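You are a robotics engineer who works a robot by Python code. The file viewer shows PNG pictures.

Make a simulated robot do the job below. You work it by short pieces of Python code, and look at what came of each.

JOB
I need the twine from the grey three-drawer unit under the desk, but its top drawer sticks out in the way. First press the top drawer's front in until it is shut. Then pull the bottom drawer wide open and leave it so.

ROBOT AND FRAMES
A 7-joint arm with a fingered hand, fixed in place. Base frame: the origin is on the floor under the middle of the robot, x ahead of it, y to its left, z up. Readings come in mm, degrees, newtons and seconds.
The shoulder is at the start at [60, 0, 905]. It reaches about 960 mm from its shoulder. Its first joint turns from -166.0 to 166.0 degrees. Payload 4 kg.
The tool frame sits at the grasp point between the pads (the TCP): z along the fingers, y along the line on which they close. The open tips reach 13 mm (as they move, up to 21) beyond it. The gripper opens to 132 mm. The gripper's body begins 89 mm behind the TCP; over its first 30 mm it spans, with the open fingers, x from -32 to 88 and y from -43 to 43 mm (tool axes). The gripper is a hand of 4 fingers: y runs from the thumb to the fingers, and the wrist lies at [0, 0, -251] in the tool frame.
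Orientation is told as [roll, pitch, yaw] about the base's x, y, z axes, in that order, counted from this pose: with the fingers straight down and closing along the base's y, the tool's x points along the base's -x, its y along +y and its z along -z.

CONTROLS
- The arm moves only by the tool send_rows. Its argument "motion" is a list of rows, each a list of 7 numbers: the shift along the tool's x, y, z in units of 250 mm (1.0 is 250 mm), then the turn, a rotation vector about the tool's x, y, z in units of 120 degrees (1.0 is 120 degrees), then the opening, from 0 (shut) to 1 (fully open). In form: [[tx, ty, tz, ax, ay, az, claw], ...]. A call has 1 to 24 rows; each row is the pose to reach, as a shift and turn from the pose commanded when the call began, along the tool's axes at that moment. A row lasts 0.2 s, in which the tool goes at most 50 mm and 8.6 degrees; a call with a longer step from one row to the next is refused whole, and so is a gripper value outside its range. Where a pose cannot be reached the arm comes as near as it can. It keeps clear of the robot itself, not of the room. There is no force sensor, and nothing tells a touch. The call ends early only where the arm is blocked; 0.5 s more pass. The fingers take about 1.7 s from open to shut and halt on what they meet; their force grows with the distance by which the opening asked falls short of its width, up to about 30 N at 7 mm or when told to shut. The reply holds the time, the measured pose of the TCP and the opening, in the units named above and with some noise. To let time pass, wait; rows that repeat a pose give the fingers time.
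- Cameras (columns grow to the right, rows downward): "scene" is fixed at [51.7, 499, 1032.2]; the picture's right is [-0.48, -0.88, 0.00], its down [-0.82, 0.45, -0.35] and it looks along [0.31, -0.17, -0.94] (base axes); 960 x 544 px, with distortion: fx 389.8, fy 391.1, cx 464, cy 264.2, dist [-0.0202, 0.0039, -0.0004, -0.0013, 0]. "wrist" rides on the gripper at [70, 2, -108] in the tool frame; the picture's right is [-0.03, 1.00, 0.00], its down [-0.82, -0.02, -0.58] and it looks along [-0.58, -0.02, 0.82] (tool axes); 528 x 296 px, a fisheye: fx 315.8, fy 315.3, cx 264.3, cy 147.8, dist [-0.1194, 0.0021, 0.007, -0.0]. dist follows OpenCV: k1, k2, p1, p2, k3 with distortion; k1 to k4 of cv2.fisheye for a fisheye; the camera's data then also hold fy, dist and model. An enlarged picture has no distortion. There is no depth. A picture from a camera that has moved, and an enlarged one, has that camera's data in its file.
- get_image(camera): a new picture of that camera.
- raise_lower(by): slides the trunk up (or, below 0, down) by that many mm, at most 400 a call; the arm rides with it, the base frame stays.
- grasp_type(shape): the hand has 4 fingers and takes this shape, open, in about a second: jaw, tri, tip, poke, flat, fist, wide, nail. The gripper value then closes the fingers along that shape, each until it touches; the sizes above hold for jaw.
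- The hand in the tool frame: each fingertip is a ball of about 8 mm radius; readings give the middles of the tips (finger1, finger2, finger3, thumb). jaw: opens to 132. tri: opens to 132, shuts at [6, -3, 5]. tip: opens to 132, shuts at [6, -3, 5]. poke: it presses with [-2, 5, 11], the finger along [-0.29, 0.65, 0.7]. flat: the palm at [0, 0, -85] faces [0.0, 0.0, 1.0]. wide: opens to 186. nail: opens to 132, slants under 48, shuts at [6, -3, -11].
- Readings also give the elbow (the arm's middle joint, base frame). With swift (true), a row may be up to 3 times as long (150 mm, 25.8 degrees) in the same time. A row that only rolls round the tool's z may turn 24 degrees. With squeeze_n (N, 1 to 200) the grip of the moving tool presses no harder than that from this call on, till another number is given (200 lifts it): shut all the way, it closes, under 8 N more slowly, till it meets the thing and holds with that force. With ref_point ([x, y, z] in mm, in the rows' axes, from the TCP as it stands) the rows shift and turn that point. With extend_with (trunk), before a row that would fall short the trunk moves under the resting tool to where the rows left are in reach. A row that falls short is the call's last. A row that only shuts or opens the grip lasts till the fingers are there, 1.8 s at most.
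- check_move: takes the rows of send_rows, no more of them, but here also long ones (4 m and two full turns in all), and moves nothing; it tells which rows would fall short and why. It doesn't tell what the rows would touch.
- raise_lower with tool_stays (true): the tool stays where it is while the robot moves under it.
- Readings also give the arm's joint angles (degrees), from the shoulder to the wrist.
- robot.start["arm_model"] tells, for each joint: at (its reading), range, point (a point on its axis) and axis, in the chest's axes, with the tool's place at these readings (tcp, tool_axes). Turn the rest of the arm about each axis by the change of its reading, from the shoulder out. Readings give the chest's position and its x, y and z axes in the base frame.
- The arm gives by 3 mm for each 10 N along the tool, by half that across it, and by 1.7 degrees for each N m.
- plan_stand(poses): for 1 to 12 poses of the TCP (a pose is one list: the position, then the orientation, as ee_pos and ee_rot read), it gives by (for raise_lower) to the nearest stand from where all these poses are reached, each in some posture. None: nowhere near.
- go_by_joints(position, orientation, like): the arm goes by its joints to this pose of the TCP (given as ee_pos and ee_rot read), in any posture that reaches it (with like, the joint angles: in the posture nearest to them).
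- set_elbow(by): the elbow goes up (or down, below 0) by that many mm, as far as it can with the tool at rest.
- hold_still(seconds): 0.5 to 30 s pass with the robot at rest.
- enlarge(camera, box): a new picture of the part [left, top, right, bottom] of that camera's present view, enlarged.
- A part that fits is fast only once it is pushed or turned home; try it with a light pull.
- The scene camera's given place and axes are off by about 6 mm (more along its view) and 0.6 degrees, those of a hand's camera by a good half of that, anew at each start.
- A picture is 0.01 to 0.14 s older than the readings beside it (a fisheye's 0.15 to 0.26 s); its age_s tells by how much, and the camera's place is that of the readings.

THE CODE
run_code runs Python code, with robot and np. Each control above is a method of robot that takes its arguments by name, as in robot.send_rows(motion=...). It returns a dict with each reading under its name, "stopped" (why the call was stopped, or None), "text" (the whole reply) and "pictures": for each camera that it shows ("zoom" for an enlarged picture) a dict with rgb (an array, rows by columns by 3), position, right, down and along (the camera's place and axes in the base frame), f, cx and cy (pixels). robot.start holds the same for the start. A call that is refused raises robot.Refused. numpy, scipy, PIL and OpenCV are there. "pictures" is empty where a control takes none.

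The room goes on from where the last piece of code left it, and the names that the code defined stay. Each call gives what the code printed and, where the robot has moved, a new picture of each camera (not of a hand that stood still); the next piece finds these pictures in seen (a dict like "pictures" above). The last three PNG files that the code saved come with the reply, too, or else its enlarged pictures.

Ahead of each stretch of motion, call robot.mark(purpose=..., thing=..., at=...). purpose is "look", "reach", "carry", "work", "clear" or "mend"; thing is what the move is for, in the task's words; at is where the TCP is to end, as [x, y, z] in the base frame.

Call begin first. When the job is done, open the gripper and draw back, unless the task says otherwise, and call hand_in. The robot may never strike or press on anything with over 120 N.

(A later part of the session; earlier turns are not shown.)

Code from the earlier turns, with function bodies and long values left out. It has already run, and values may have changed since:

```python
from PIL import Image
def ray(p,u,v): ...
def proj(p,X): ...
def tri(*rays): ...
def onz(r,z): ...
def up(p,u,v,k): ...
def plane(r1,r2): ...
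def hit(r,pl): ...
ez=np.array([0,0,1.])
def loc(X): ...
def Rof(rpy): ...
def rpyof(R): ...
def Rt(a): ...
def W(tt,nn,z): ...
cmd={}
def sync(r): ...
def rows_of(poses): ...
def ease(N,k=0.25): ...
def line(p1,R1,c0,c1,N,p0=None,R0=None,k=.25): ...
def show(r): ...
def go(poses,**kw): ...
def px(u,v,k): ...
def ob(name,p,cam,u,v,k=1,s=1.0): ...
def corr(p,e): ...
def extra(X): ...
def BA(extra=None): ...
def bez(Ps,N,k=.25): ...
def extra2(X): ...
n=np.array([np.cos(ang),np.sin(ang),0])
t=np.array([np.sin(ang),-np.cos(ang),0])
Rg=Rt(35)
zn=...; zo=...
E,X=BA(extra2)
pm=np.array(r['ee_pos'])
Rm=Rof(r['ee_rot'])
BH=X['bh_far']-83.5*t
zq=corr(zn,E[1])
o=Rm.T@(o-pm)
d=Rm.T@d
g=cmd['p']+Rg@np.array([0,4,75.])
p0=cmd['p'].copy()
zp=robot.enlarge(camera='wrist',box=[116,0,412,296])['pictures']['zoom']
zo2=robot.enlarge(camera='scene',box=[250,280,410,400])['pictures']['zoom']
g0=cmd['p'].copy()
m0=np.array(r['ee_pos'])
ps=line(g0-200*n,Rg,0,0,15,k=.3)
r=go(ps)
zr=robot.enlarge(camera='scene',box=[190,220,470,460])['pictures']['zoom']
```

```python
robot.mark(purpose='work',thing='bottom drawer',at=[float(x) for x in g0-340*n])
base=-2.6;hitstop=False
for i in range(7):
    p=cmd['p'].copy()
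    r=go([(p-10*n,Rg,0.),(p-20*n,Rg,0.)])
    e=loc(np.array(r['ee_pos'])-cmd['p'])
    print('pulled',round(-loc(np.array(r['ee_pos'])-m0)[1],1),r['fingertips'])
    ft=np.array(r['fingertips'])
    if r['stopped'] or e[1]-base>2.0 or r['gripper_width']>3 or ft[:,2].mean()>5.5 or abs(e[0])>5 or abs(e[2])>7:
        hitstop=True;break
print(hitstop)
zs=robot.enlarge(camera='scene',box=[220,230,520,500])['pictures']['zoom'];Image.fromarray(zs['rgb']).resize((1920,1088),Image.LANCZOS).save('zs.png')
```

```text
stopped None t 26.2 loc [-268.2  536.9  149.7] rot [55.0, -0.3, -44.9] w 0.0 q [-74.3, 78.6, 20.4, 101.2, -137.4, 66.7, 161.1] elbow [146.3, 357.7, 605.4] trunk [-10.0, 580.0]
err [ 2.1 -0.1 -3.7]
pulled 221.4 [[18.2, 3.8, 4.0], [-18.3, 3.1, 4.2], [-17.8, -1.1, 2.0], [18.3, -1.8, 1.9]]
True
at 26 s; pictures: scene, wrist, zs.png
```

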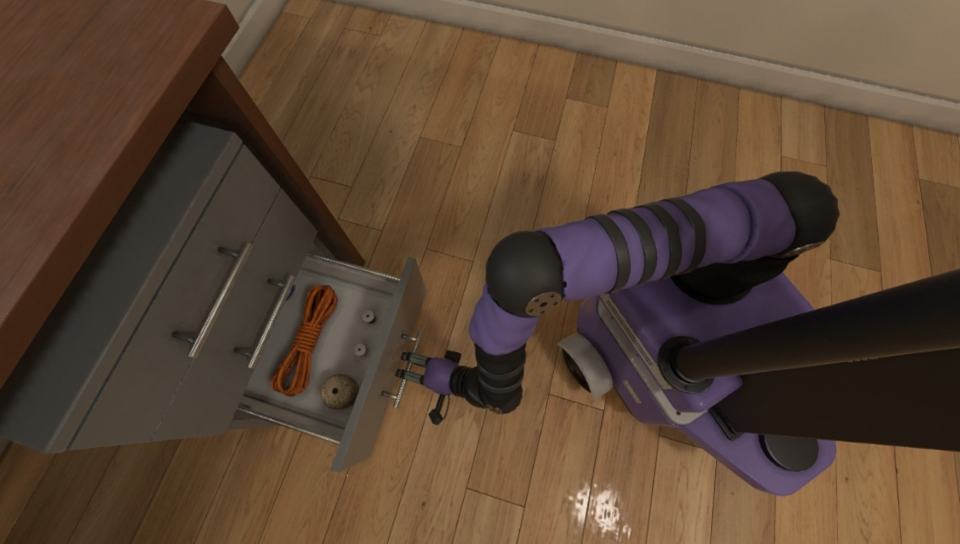

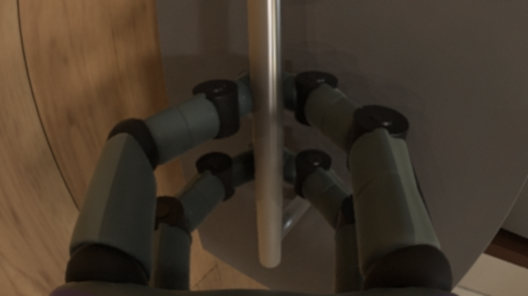

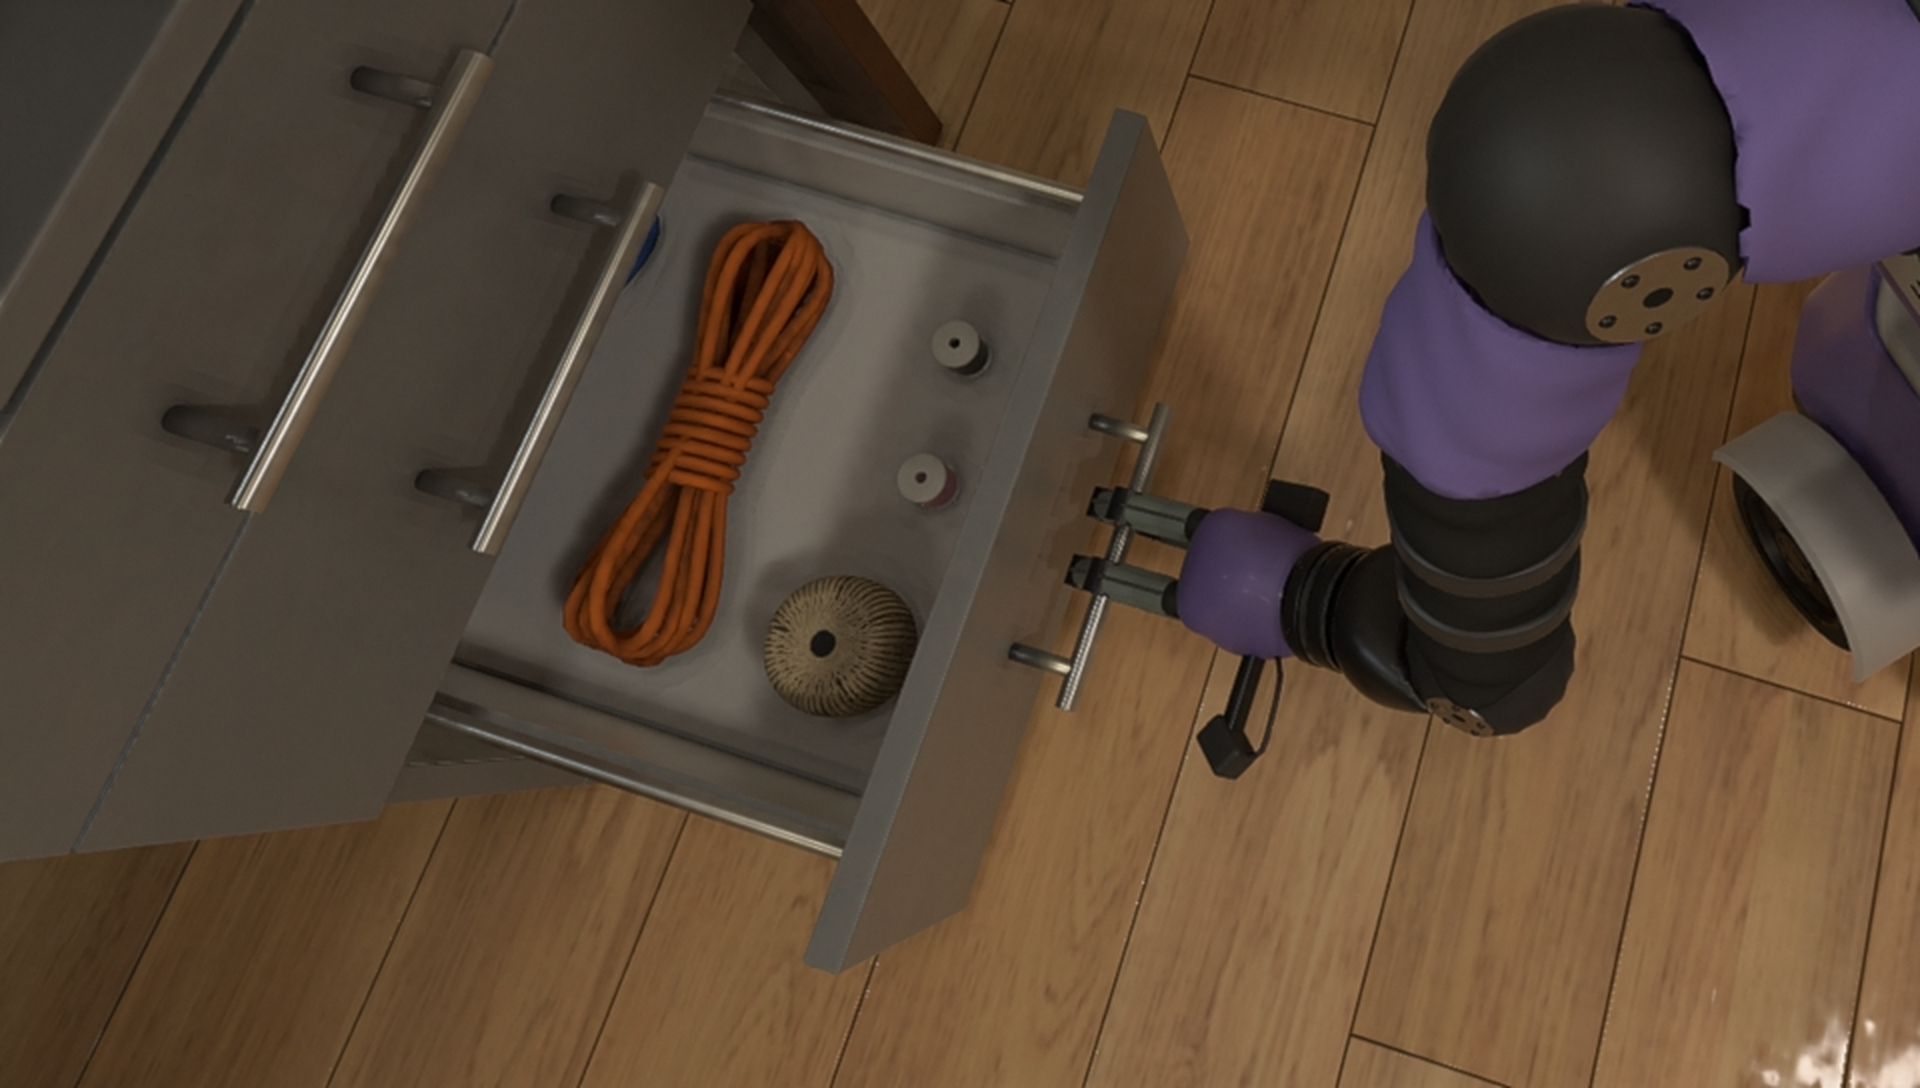

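```python
def feel(steps,base=0.,thr=3.0):
    global r
    for s in steps:
        p=cmd['p'].copy()
        r=go([(p-s/2*n,Rg,0.),(p-s*n,Rg,0.)])
        e=loc(np.array(r['ee_pos'])-cmd['p'])
        print('pulled',round(-loc(np.array(r['ee_pos'])-m0)[1],1),r['fingertips'])
        ft=np.array(r['fingertips'])
        if r['stopped'] or e[1]-base>thr or r['gripper_width']>3 or ft[:,2].mean()>5.5 or abs(e[0])>6 or abs(e[2])>8: return True
    return False
print(feel([14,20,20,20,20,20]))
zs=robot.enlarge(camera='scene',box=[220,230,520,500])['pictures']['zoom'];Image.fromarray(zs['rgb']).resize((1920,1088),Image.LANCZOS).save('zs.png')
```

```text
stopped None t 27.0 loc [-267.4  523.4  151.7] rot [54.9, -0.1, -45.0] w 0.0 q [-75.0, 78.6, 21.1, 103.0, -136.9, 68.6, 162.1] elbow [142.0, 357.2, 604.6] trunk [-10.0, 580.0]
err [ 2.9  0.4 -1.7]
pulled 234.9 [[18.2, 3.8, 4.0], [-18.3, 3.1, 4.2], [-17.8, -1.1, 2.0], [18.3, -1.8, 1.9]]
stopped None t 27.9 loc [-268.6  503.   150.3] rot [55.1, -0.4, -44.8] w 0.0 q [-75.9, 78.7, 21.7, 105.4, -136.5, 71.1, 163.5] elbow [134.0, 362.6, 606.0] trunk [-10.0, 580.0]
err [ 1.7 -0.  -3.1]
pulled 255.3 [[18.2, 3.8, 4.0], [-18.3, 3.1, 4.2], [-17.8, -1.1, 2.0], [17.9, -2.4, 1.8]]
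stopped None t 28.9 loc [-267.8  484.   150.4] rot [55.0, -0.4, -44.8] w 0.0 q [-76.9, 78.9, 22.6, 107.8, -135.9, 73.8, 165.1] elbow [132.6, 362.6, 602.7] trunk [-10.0, 580.0]
err [ 2.6  1.  -3. ]
pulled 274.3 [[18.2, 3.8, 4.0], [-18.3, 3.1, 4.2], [-17.8, -1.1, 2.0], [17.9, -2.4, 1.8]]
stopped None t 29.7 loc [-267.6  463.1  150.5] rot [54.9, -0.4, -44.9] w 0.0 q [-78.7, 78.9, 22.8, 109.8, -134.8, 75.8, 167.0] elbow [120.7, 364.3, 599.9] trunk [-10.0, 580.0]
err [ 2.7  0.1 -2.9]
pulled 295.2 [[17.8, 3.2, 3.9], [-18.3, 3.1, 4.2], [-17.9, -2.7, 2.5], [17.9, -2.4, 1.8]]
stopped None t 30.6 loc [-268.7  442.4  152.2] rot [54.9, -0.4, -44.9] w 0.0 q [-77.4, 80.8, 26.3, 111.7, -135.1, 80.6, 166.6] elbow [122.4, 365.0, 594.0] trunk [-10.0, 580.0]
err [ 1.7 -0.6 -1.2]
pulled 315.9 [[17.8, 3.2, 3.9], [-18.3, 3.1, 4.2], [-18.0, -0.2, 2.3], [17.9, -2.4, 1.8]]
stopped None t 31.6 loc [-269.1  421.8  151.9] rot [54.9, -0.4, -44.9] w 0.0 q [-78.7, 81.3, 27.3, 113.5, -134.0, 83.1, 168.1] elbow [115.5, 367.0, 588.0] trunk [-10.0, 580.0]
err [ 1.3 -1.2 -1.5]
pulled 336.5 [[18.9, 2.2, 3.4], [-18.3, 3.1, 4.2], [-18.0, -1.4, 2.3], [17.9, -2.4, 1.8]]
False
at 32 s; pictures: scene, wrist, zs.png
```

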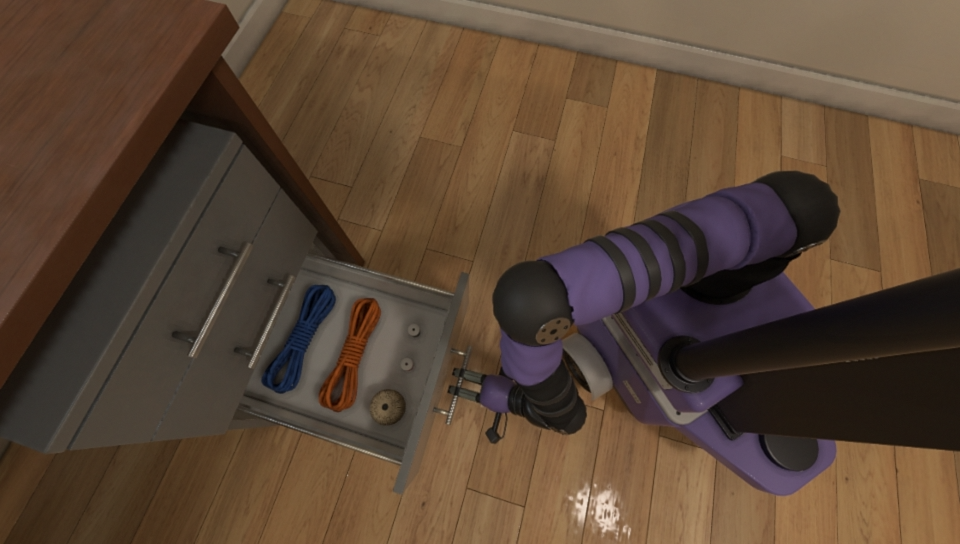

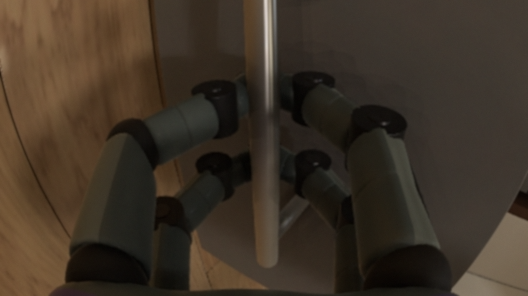

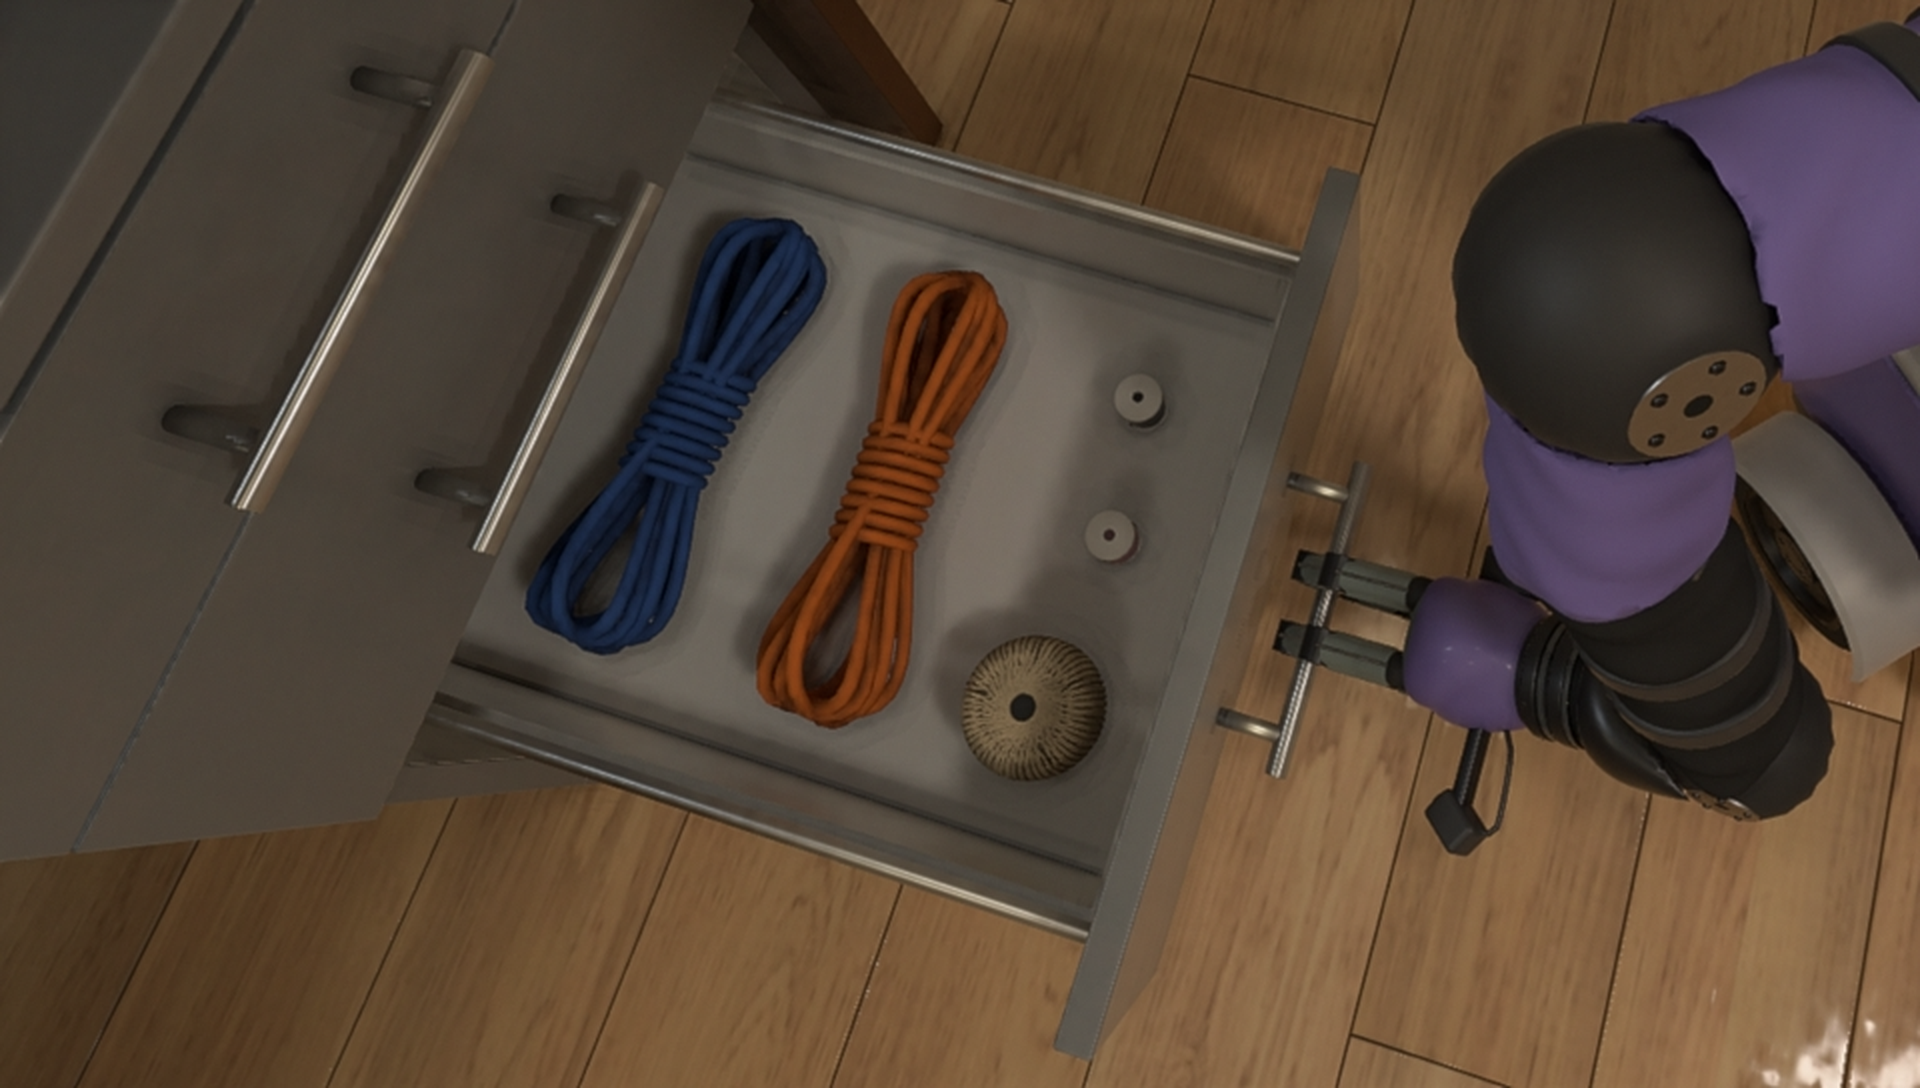

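```python
sq=corr(robot.get_image(camera='scene')['pictures']['scene'],E[0])
Image.fromarray(sq['rgb'][200:544,380:960]).resize((1740,1032),Image.LANCZOS).save('base.png')
p=cmd['p'].copy()
print(robot.check_move(motion=rows_of([(p-n*d,Rg,0) for d in range(20,221,20)]))['text'])
bar=p-Rg@np.array([0,0,11.])
def posebar(b,a): R=Rt(a);return b+R@np.array([0,0,11.]),R
print(robot.check_move(motion=rows_of([(*posebar(bar-n*d,min(55,35+d*.2)),0) for d in range(20,221,20)]))['text'])
# trunk housing corners: seen at trunk 0 (sc0), -200 (sc1) and -340 (now)
```

```text
would fall short: row 7, 8, 9, 10, 11 (row 7: the arm would meet the robot's body; short by 12.0 mm and 0.0 degrees; no clear posture reaches the last pose from here; it does with the tool turned by [-12.0, 3.0, -9.0] degrees about the base axes; with extend_with the robot looks for a place from which the rows are in reach)
fingertips at the last pose, as now bent (base frame): [[-58.0, 348.0, 153.0], [-32.0, 324.0, 154.0], [-35.0, 320.0, 150.0], [-61.0, 345.0, 150.0]]
every row is in reach
fingertips at the last pose, as now bent (base frame): [[-60.0, 346.0, 148.0], [-34.0, 322.0, 150.0], [-38.0, 317.0, 148.0], [-63.0, 343.0, 148.0]]
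at 32 s; pictures: scene, wrist, base.png
```

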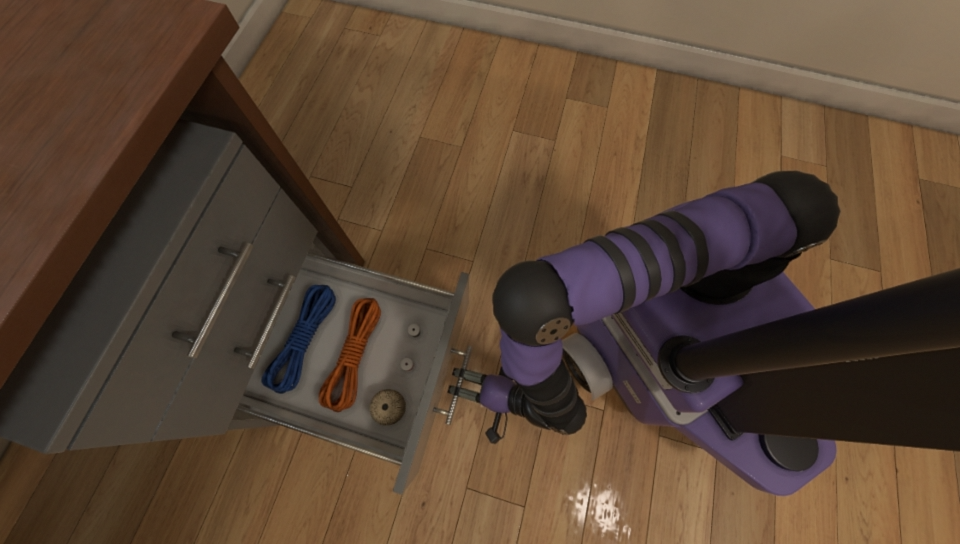

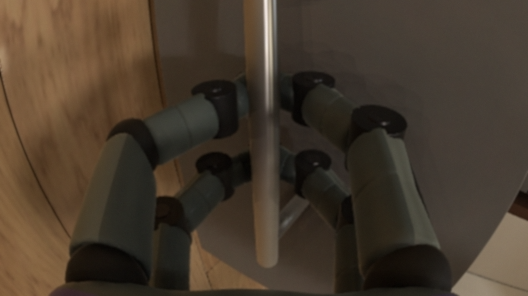

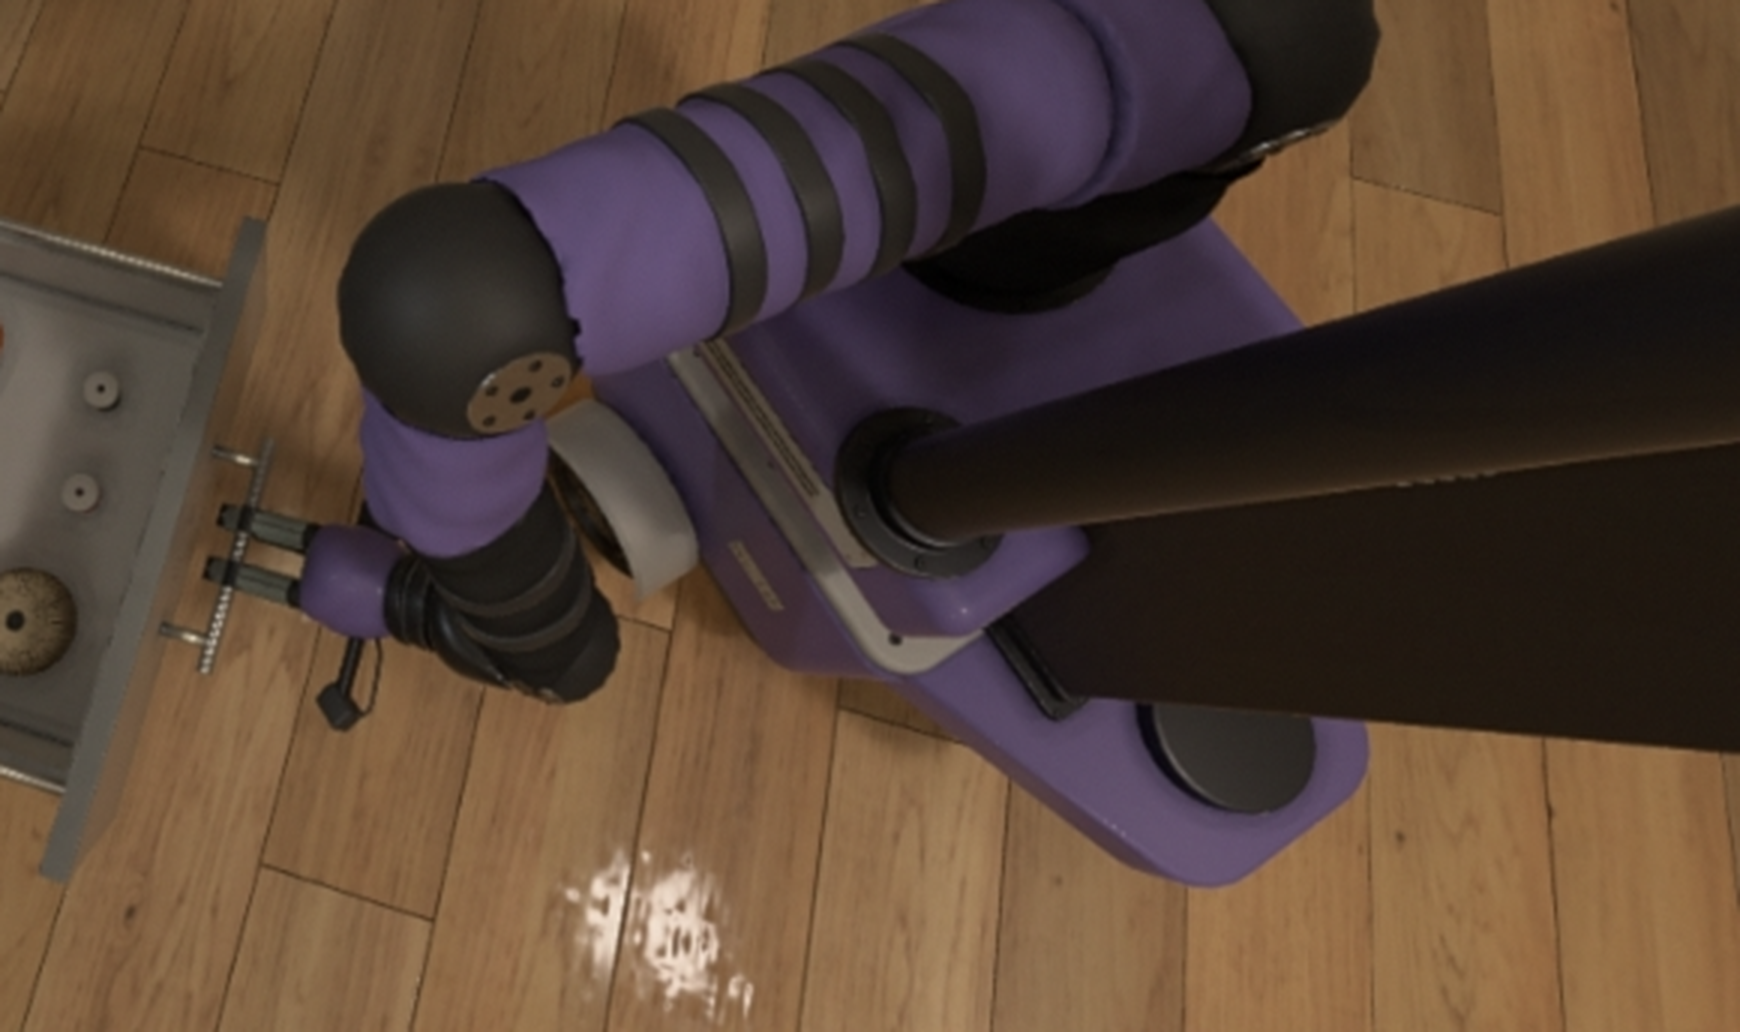

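```python
tilt=35.
ck=robot.check_move(motion=rows_of([(*posebar(bar-n*d,min(47,35+d*.15)),0) for d in range(20,161,20)]));print(ck['text'])
robot.mark(purpose='work',thing='bottom drawer',at=[float(x) for x in posebar(bar-n*100,47)[0]])
hs=False
for i in range(5):
    a1=min(47,tilt+1.5);a2=min(47,tilt+3)
    r=go([(*posebar(bar-10*n,a1),0.),(*posebar(bar-20*n,a2),0.)]);bar=bar-20*n;tilt=a2
    e=loc(np.array(r['ee_pos'])-cmd['p']);ft=np.array(r['fingertips'])
    print('pulled',round(-loc(np.array(r['ee_pos'])-m0)[1],1),r['fingertips'])
    if r['stopped'] or e[1]>2.8 or r['gripper_width']>3 or ft[:,2].mean()>5.5 or abs(e[0])>6 or abs(e[2])>8: hs=True;break
print(hs,tilt)
zs=robot.enlarge(camera='scene',box=[230,240,560,520])['pictures']['zoom'];Image.fromarray(zs['rgb']).resize((1920,1088),Image.LANCZOS).save('zs.png')
```

```text
every row is in reach
fingertips at the last pose, as now bent (base frame): [[-17.0, 389.0, 150.0], [10.0, 365.0, 151.0], [6.0, 361.0, 149.0], [-20.0, 386.0, 149.0]]
stopped None t 32.4 loc [-268.5  401.8  150.9] rot [52.1, -0.2, -45.1] w 0.0 q [-77.3, 81.9, 30.3, 115.4, -133.7, 83.9, 167.3] elbow [124.8, 364.7, 590.4] trunk [-10.0, 580.0]
err [ 1.9 -0.8 -2. ]
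pulled 356.5 [[18.9, 2.2, 3.4], [-18.3, 3.1, 4.2], [-18.0, -1.4, 2.3], [17.5, -2.4, 2.5]]
stopped None t 33.1 loc [-267.3  381.1  149.9] rot [49.1, -0.2, -45.0] w 0.0 q [-77.1, 81.5, 32.1, 117.6, -132.1, 83.2, 167.3] elbow [124.7, 363.3, 595.0] trunk [-15.0, 575.0]
err [ 3.1 -1.2 -2.6]
pulled 377.2 [[18.9, 2.2, 3.4], [-18.3, 3.1, 4.2], [-18.0, -1.4, 2.3], [17.5, -2.4, 2.5]]
stopped None t 33.9 loc [-269.3  360.4  150.9] rot [46.4, -0.2, -45.3] w 0.0 q [-74.3, 83.4, 36.3, 118.9, -132.2, 85.1, 165.1] elbow [137.1, 362.0, 586.8] trunk [-15.0, 575.0]
err [ 1.  -1.5 -1.1]
pulled 397.9 [[17.9, 2.8, 2.5], [-18.3, 3.1, 4.2], [-18.0, -1.4, 2.3], [16.3, -5.5, 4.1]]
stopped None t 34.6 loc [-268.1  341.1  149.9] rot [43.2, 0.0, -45.2] w 0.0 q [-74.1, 83.4, 38.1, 120.7, -130.8, 84.3, 165.3] elbow [142.8, 367.9, 586.3] trunk [-15.0, 575.0]
err [ 2.2 -0.4 -1.7]
pulled 417.2 [[17.9, 2.8, 2.5], [-18.3, 3.1, 4.2], [-18.0, -1.4, 2.3], [16.3, -5.5, 4.1]]
stopped None t 35.4 loc [-268.6  320.9  150.9] rot [43.1, 0.1, -45.1] w 0.0 q [-75.8, 84.3, 39.1, 122.0, -129.8, 86.7, 167.4] elbow [127.3, 364.5, 581.6] trunk [-15.0, 575.0]
err [ 1.8 -0.6 -0.7]
pulled 437.4 [[17.9, 2.8, 2.5], [-18.3, 3.1, 4.2], [-18.0, -1.4, 2.3], [16.3, -5.5, 4.1]]
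False 47
at 35 s; pictures: scene, wrist, zs.png
```

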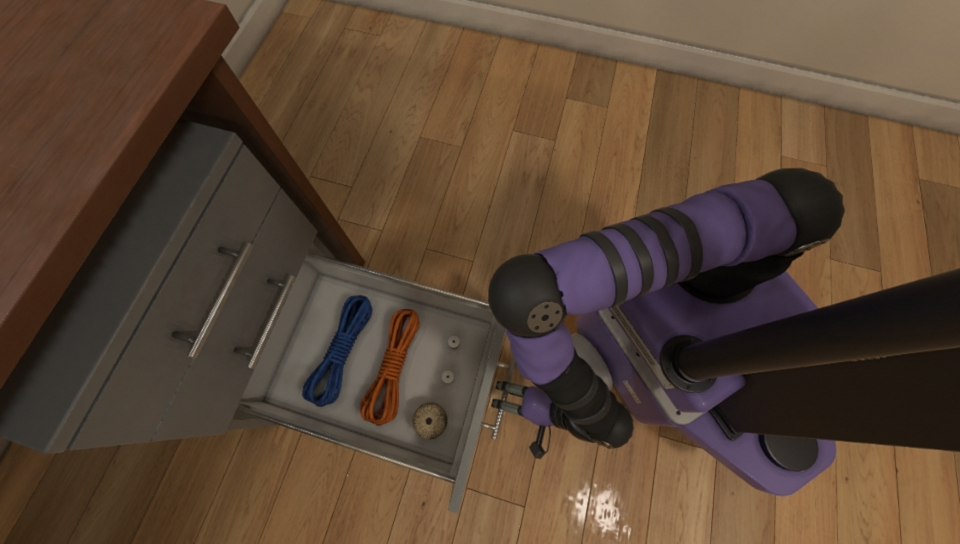

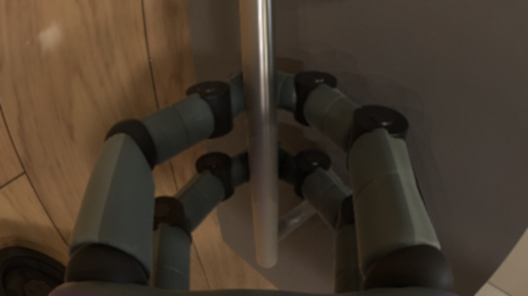

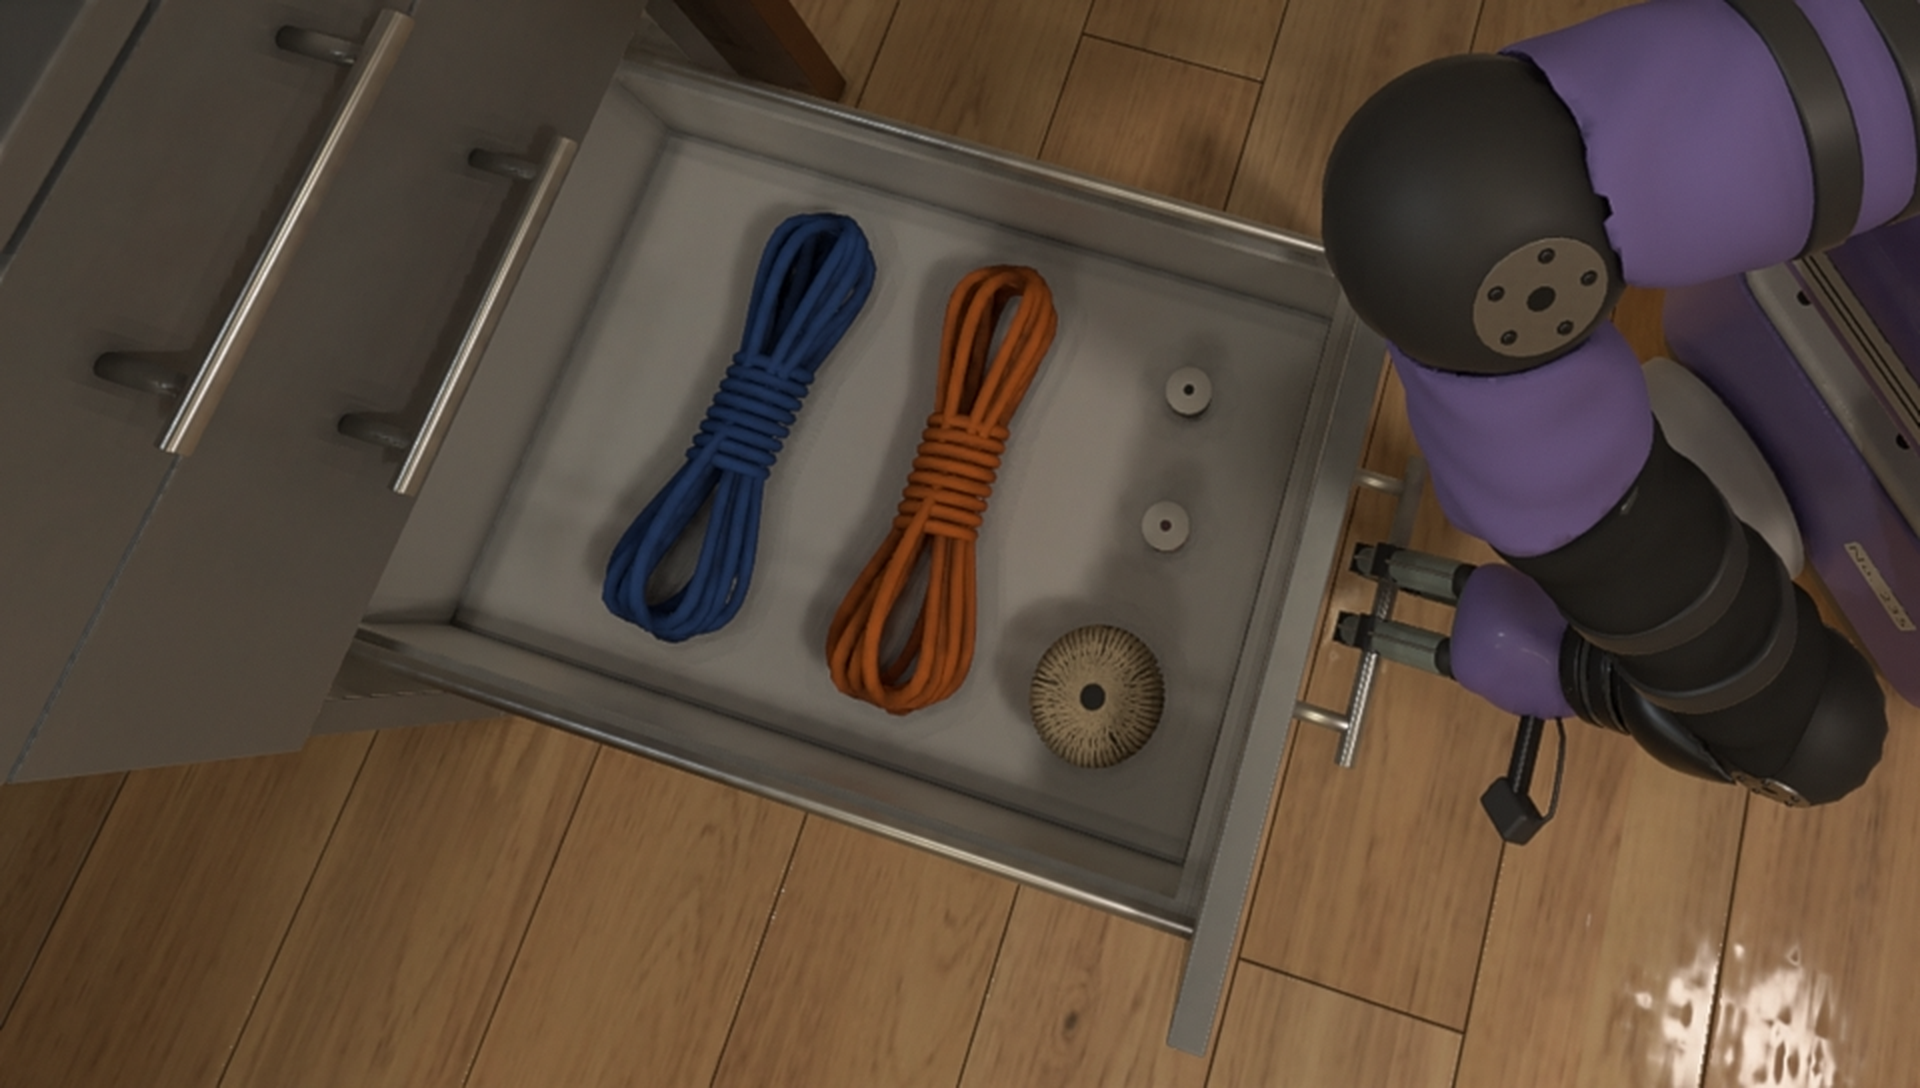

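```python
zq=corr(zs,E[0])
for z in (40,55,70):
    print(z,[loc(onz(up(zq,u,v,2),z)) for u,v in ((456,622),(667,131),(1182,860),(1326,322))])
print('front top',[loc(onz(up(zq,u,v,2),275)) for u,v in ((1168,1046),(1204,1055))])
R47=Rt(47);p=cmd['p'].copy()
out=[(p,R47,.2),(p-10*R47[:,2],R47,.22),(p-30*R47[:,2],R47,.25),(p-50*R47[:,2]+10*ez,R47,.35),(p-60*R47[:,2]+50*ez,R47,.55),(p-62*R47[:,2]+95*ez,R47,.75),(p-62*R47[:,2]+135*ez,R47,.9),(p-62*R47[:,2]+160*ez,R47,1)]
print(robot.check_move(motion=rows_of(out))['text'])
```

```text
40 [array([-434.1,  855.8,   40. ]), array([-98. , 859.9,  40. ]), array([-435.2,  381.9,   40. ]), array([-100.3,  382.6,   40. ])]
55 [array([-432.3,  848.7,   55. ]), array([-101.3,  852.7,   55. ]), array([-433.4,  381.9,   55. ]), array([-103.5,  382.6,   55. ])]
70 [array([-430.5,  841.5,   70. ]), array([-104.5,  845.6,   70. ]), array([-431.6,  382. ,   70. ]), array([-106.8,  382.7,   70. ])]
front top [array([-478.1,  367.5,  275. ]), array([-476.9,  351.5,  275. ])]
every row is in reach
fingertips at the last pose, as now bent (base frame): [[-4.0, 402.0, 357.0], [22.0, 378.0, 357.0], [18.0, 374.0, 354.0], [-8.0, 397.0, 350.0]]
at 35 s; pictures: scene, wrist
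```

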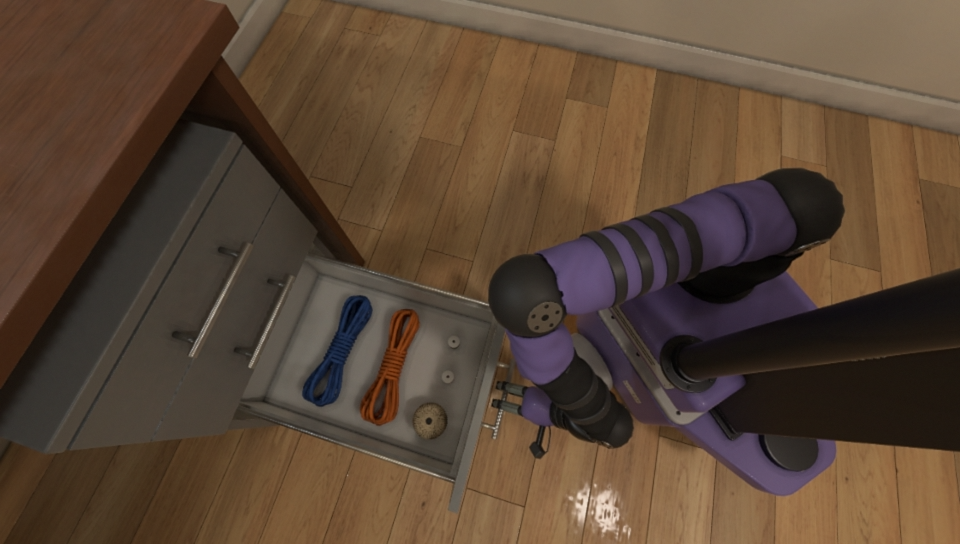

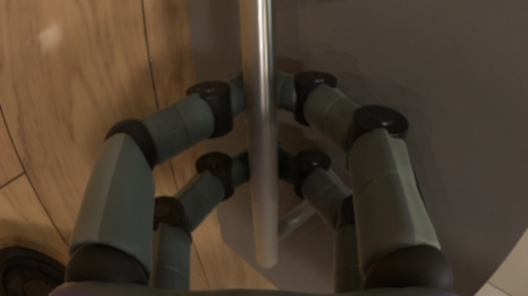

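```python
def outpath(p):
    z=R47[:,2]
    return [(p,R47,.19),(p-8*z,R47,.21),(p-26*z,R47,.24),(p-46*z+10*ez,R47,.3),(p-58*z+42*ez,R47,.42),(p-62*z+84*ez,R47,.6),(p-62*z+124*ez,R47,.8),(p-62*z+150*ez,R47,.95),(p-62*z+160*ez,R47,1)]
p=cmd['p']-16*n
ck=robot.check_move(motion=rows_of([(p,R47,0)]+outpath(p)));print(ck['text'])
if 'every row' in ck['text']:
    robot.mark(purpose='work',thing='bottom drawer',at=[float(x) for x in p])
    r=go([(p+8*n,R47,0.),(p,R47,0.)])
    print('pulled',round(-loc(np.array(r['ee_pos'])-m0)[1],1),r['fingertips'])
```

```text
every row is in reach
fingertips at the last pose, as now bent (base frame): [[-15.0, 391.0, 357.0], [11.0, 367.0, 357.0], [7.0, 362.0, 354.0], [-19.0, 386.0, 350.0]]
stopped None t 36.2 loc [-267.6  306.7  150.4] rot [43.1, 0.1, -45.1] w 0.0 q [-77.2, 85.2, 39.7, 122.9, -129.2, 88.5, 168.9] elbow [119.2, 367.0, 575.9] trunk [-15.0, 575.0]
err [ 2.8  1.2 -1.2]
pulled 451.6 [[17.9, 2.8, 2.5], [-18.3, 3.1, 4.2], [-18.0, -1.4, 2.3], [16.3, -5.5, 4.1]]
at 36 s; pictures: scene, wrist
```

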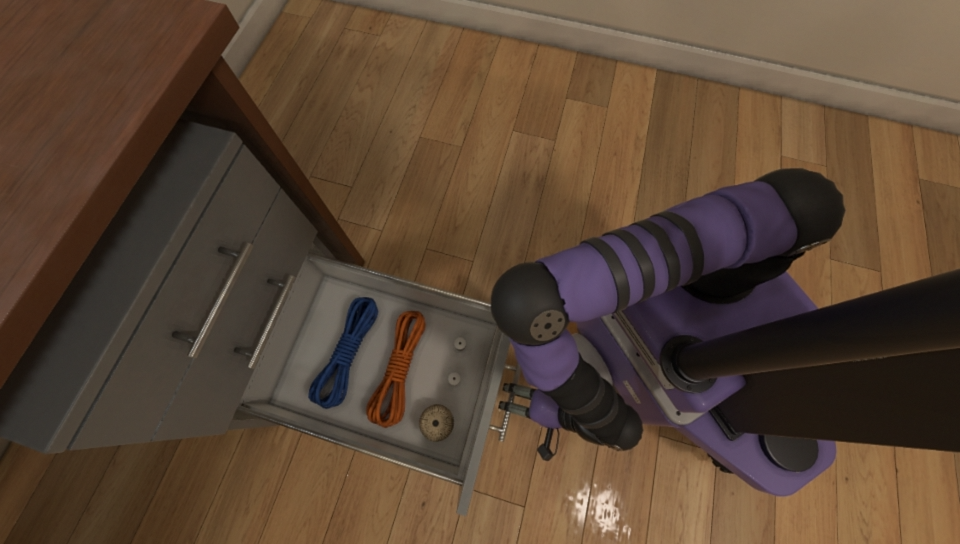

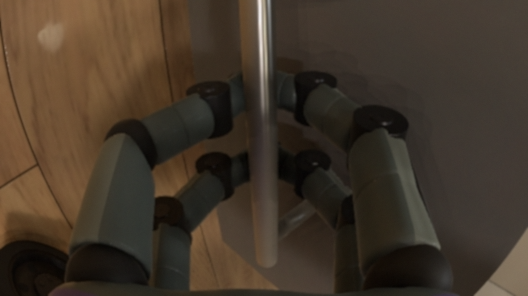

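```python
out=outpath(cmd['p'].copy())
robot.mark(purpose='clear',thing="bottom drawer's handle",at=[float(x) for x in out[-1][0]])
r=go(out);print(r['fingertips'])
zt=robot.enlarge(camera='scene',box=[230,240,560,520])['pictures']['zoom'];Image.fromarray(zt['rgb']).resize((1920,1088),Image.LANCZOS).save('zt.png')
zu=robot.enlarge(camera='scene',box=[20,330,320,500])['pictures']['zoom'];Image.fromarray(zu['rgb']).save('zu.png')
```

```text
stopped None t 39.1 loc [-270.   263.7  355.8] rot [42.9, 0.0, -45.2] w 93.7 q [-71.3, 60.6, 66.1, 138.8, -101.0, 93.6, 162.2] elbow [132.6, 323.3, 739.9] trunk [-15.0, 575.0]
err [ 0.3  0.5 -1.2]
[[17.6, 57.6, 5.1], [-17.7, 57.0, 5.3], [-17.9, -57.3, 6.3], [18.2, -57.3, 6.5]]
at 40 s; pictures: scene, wrist, zt.png, zu.png
```

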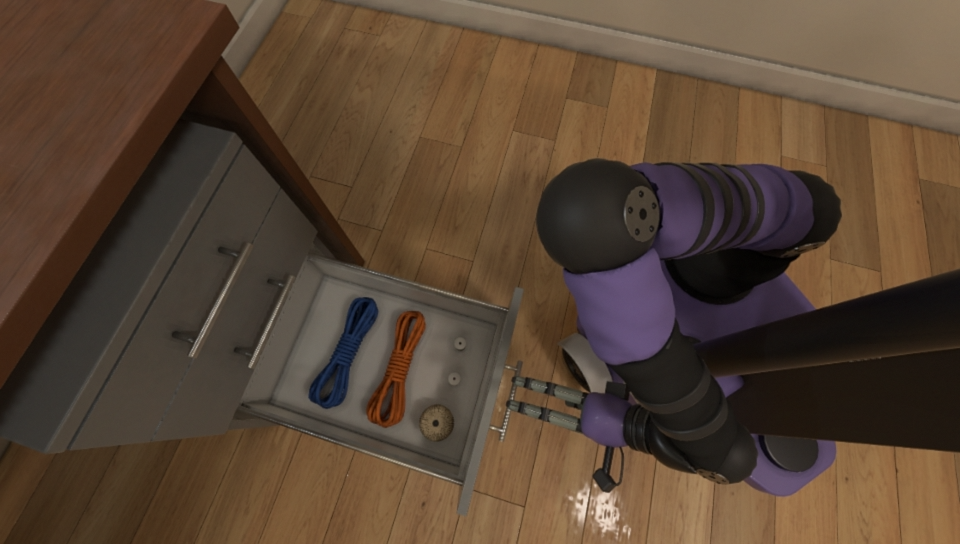

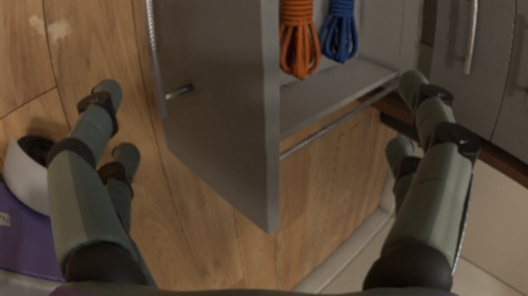

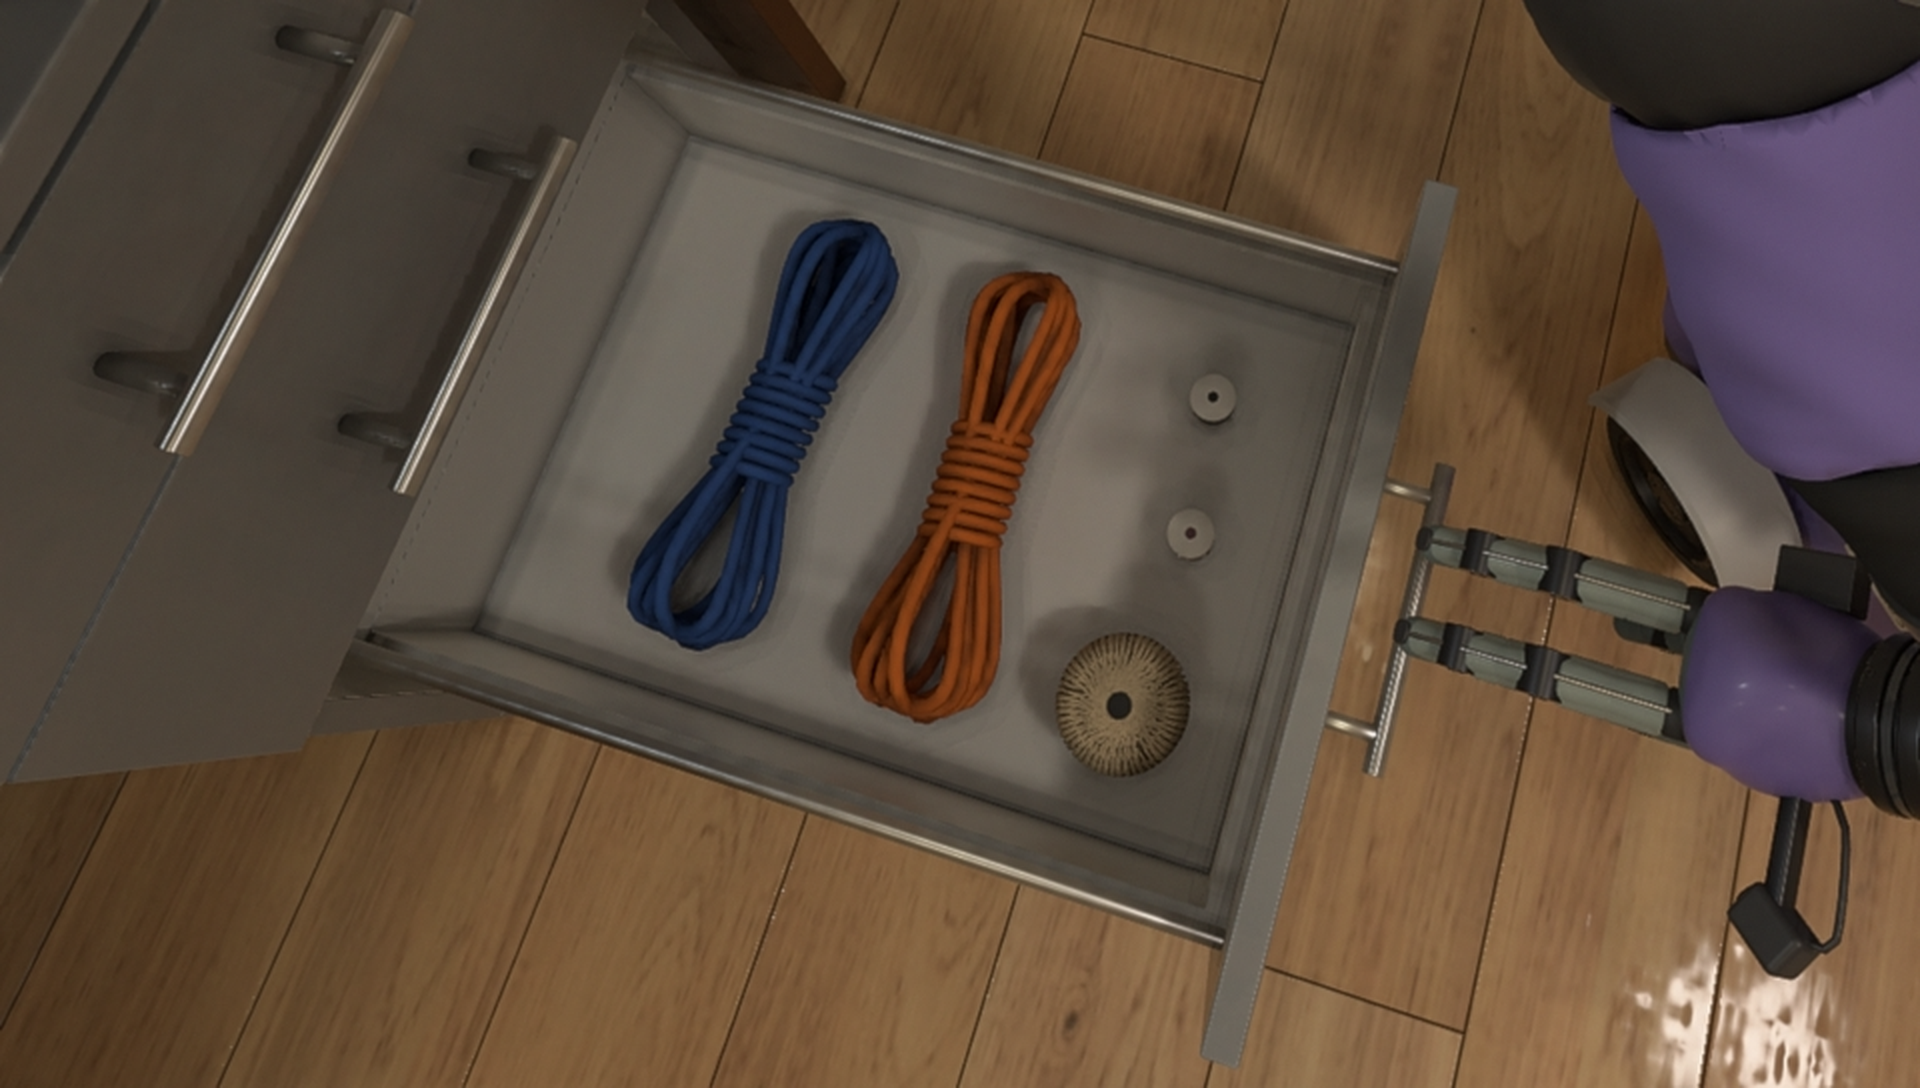

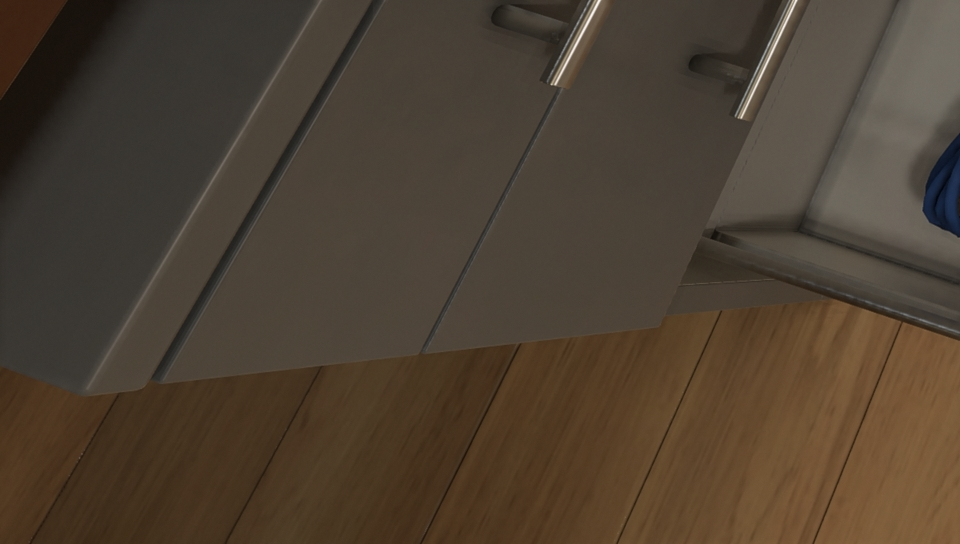

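Request:
hand_in()

```text
Handed in.
```

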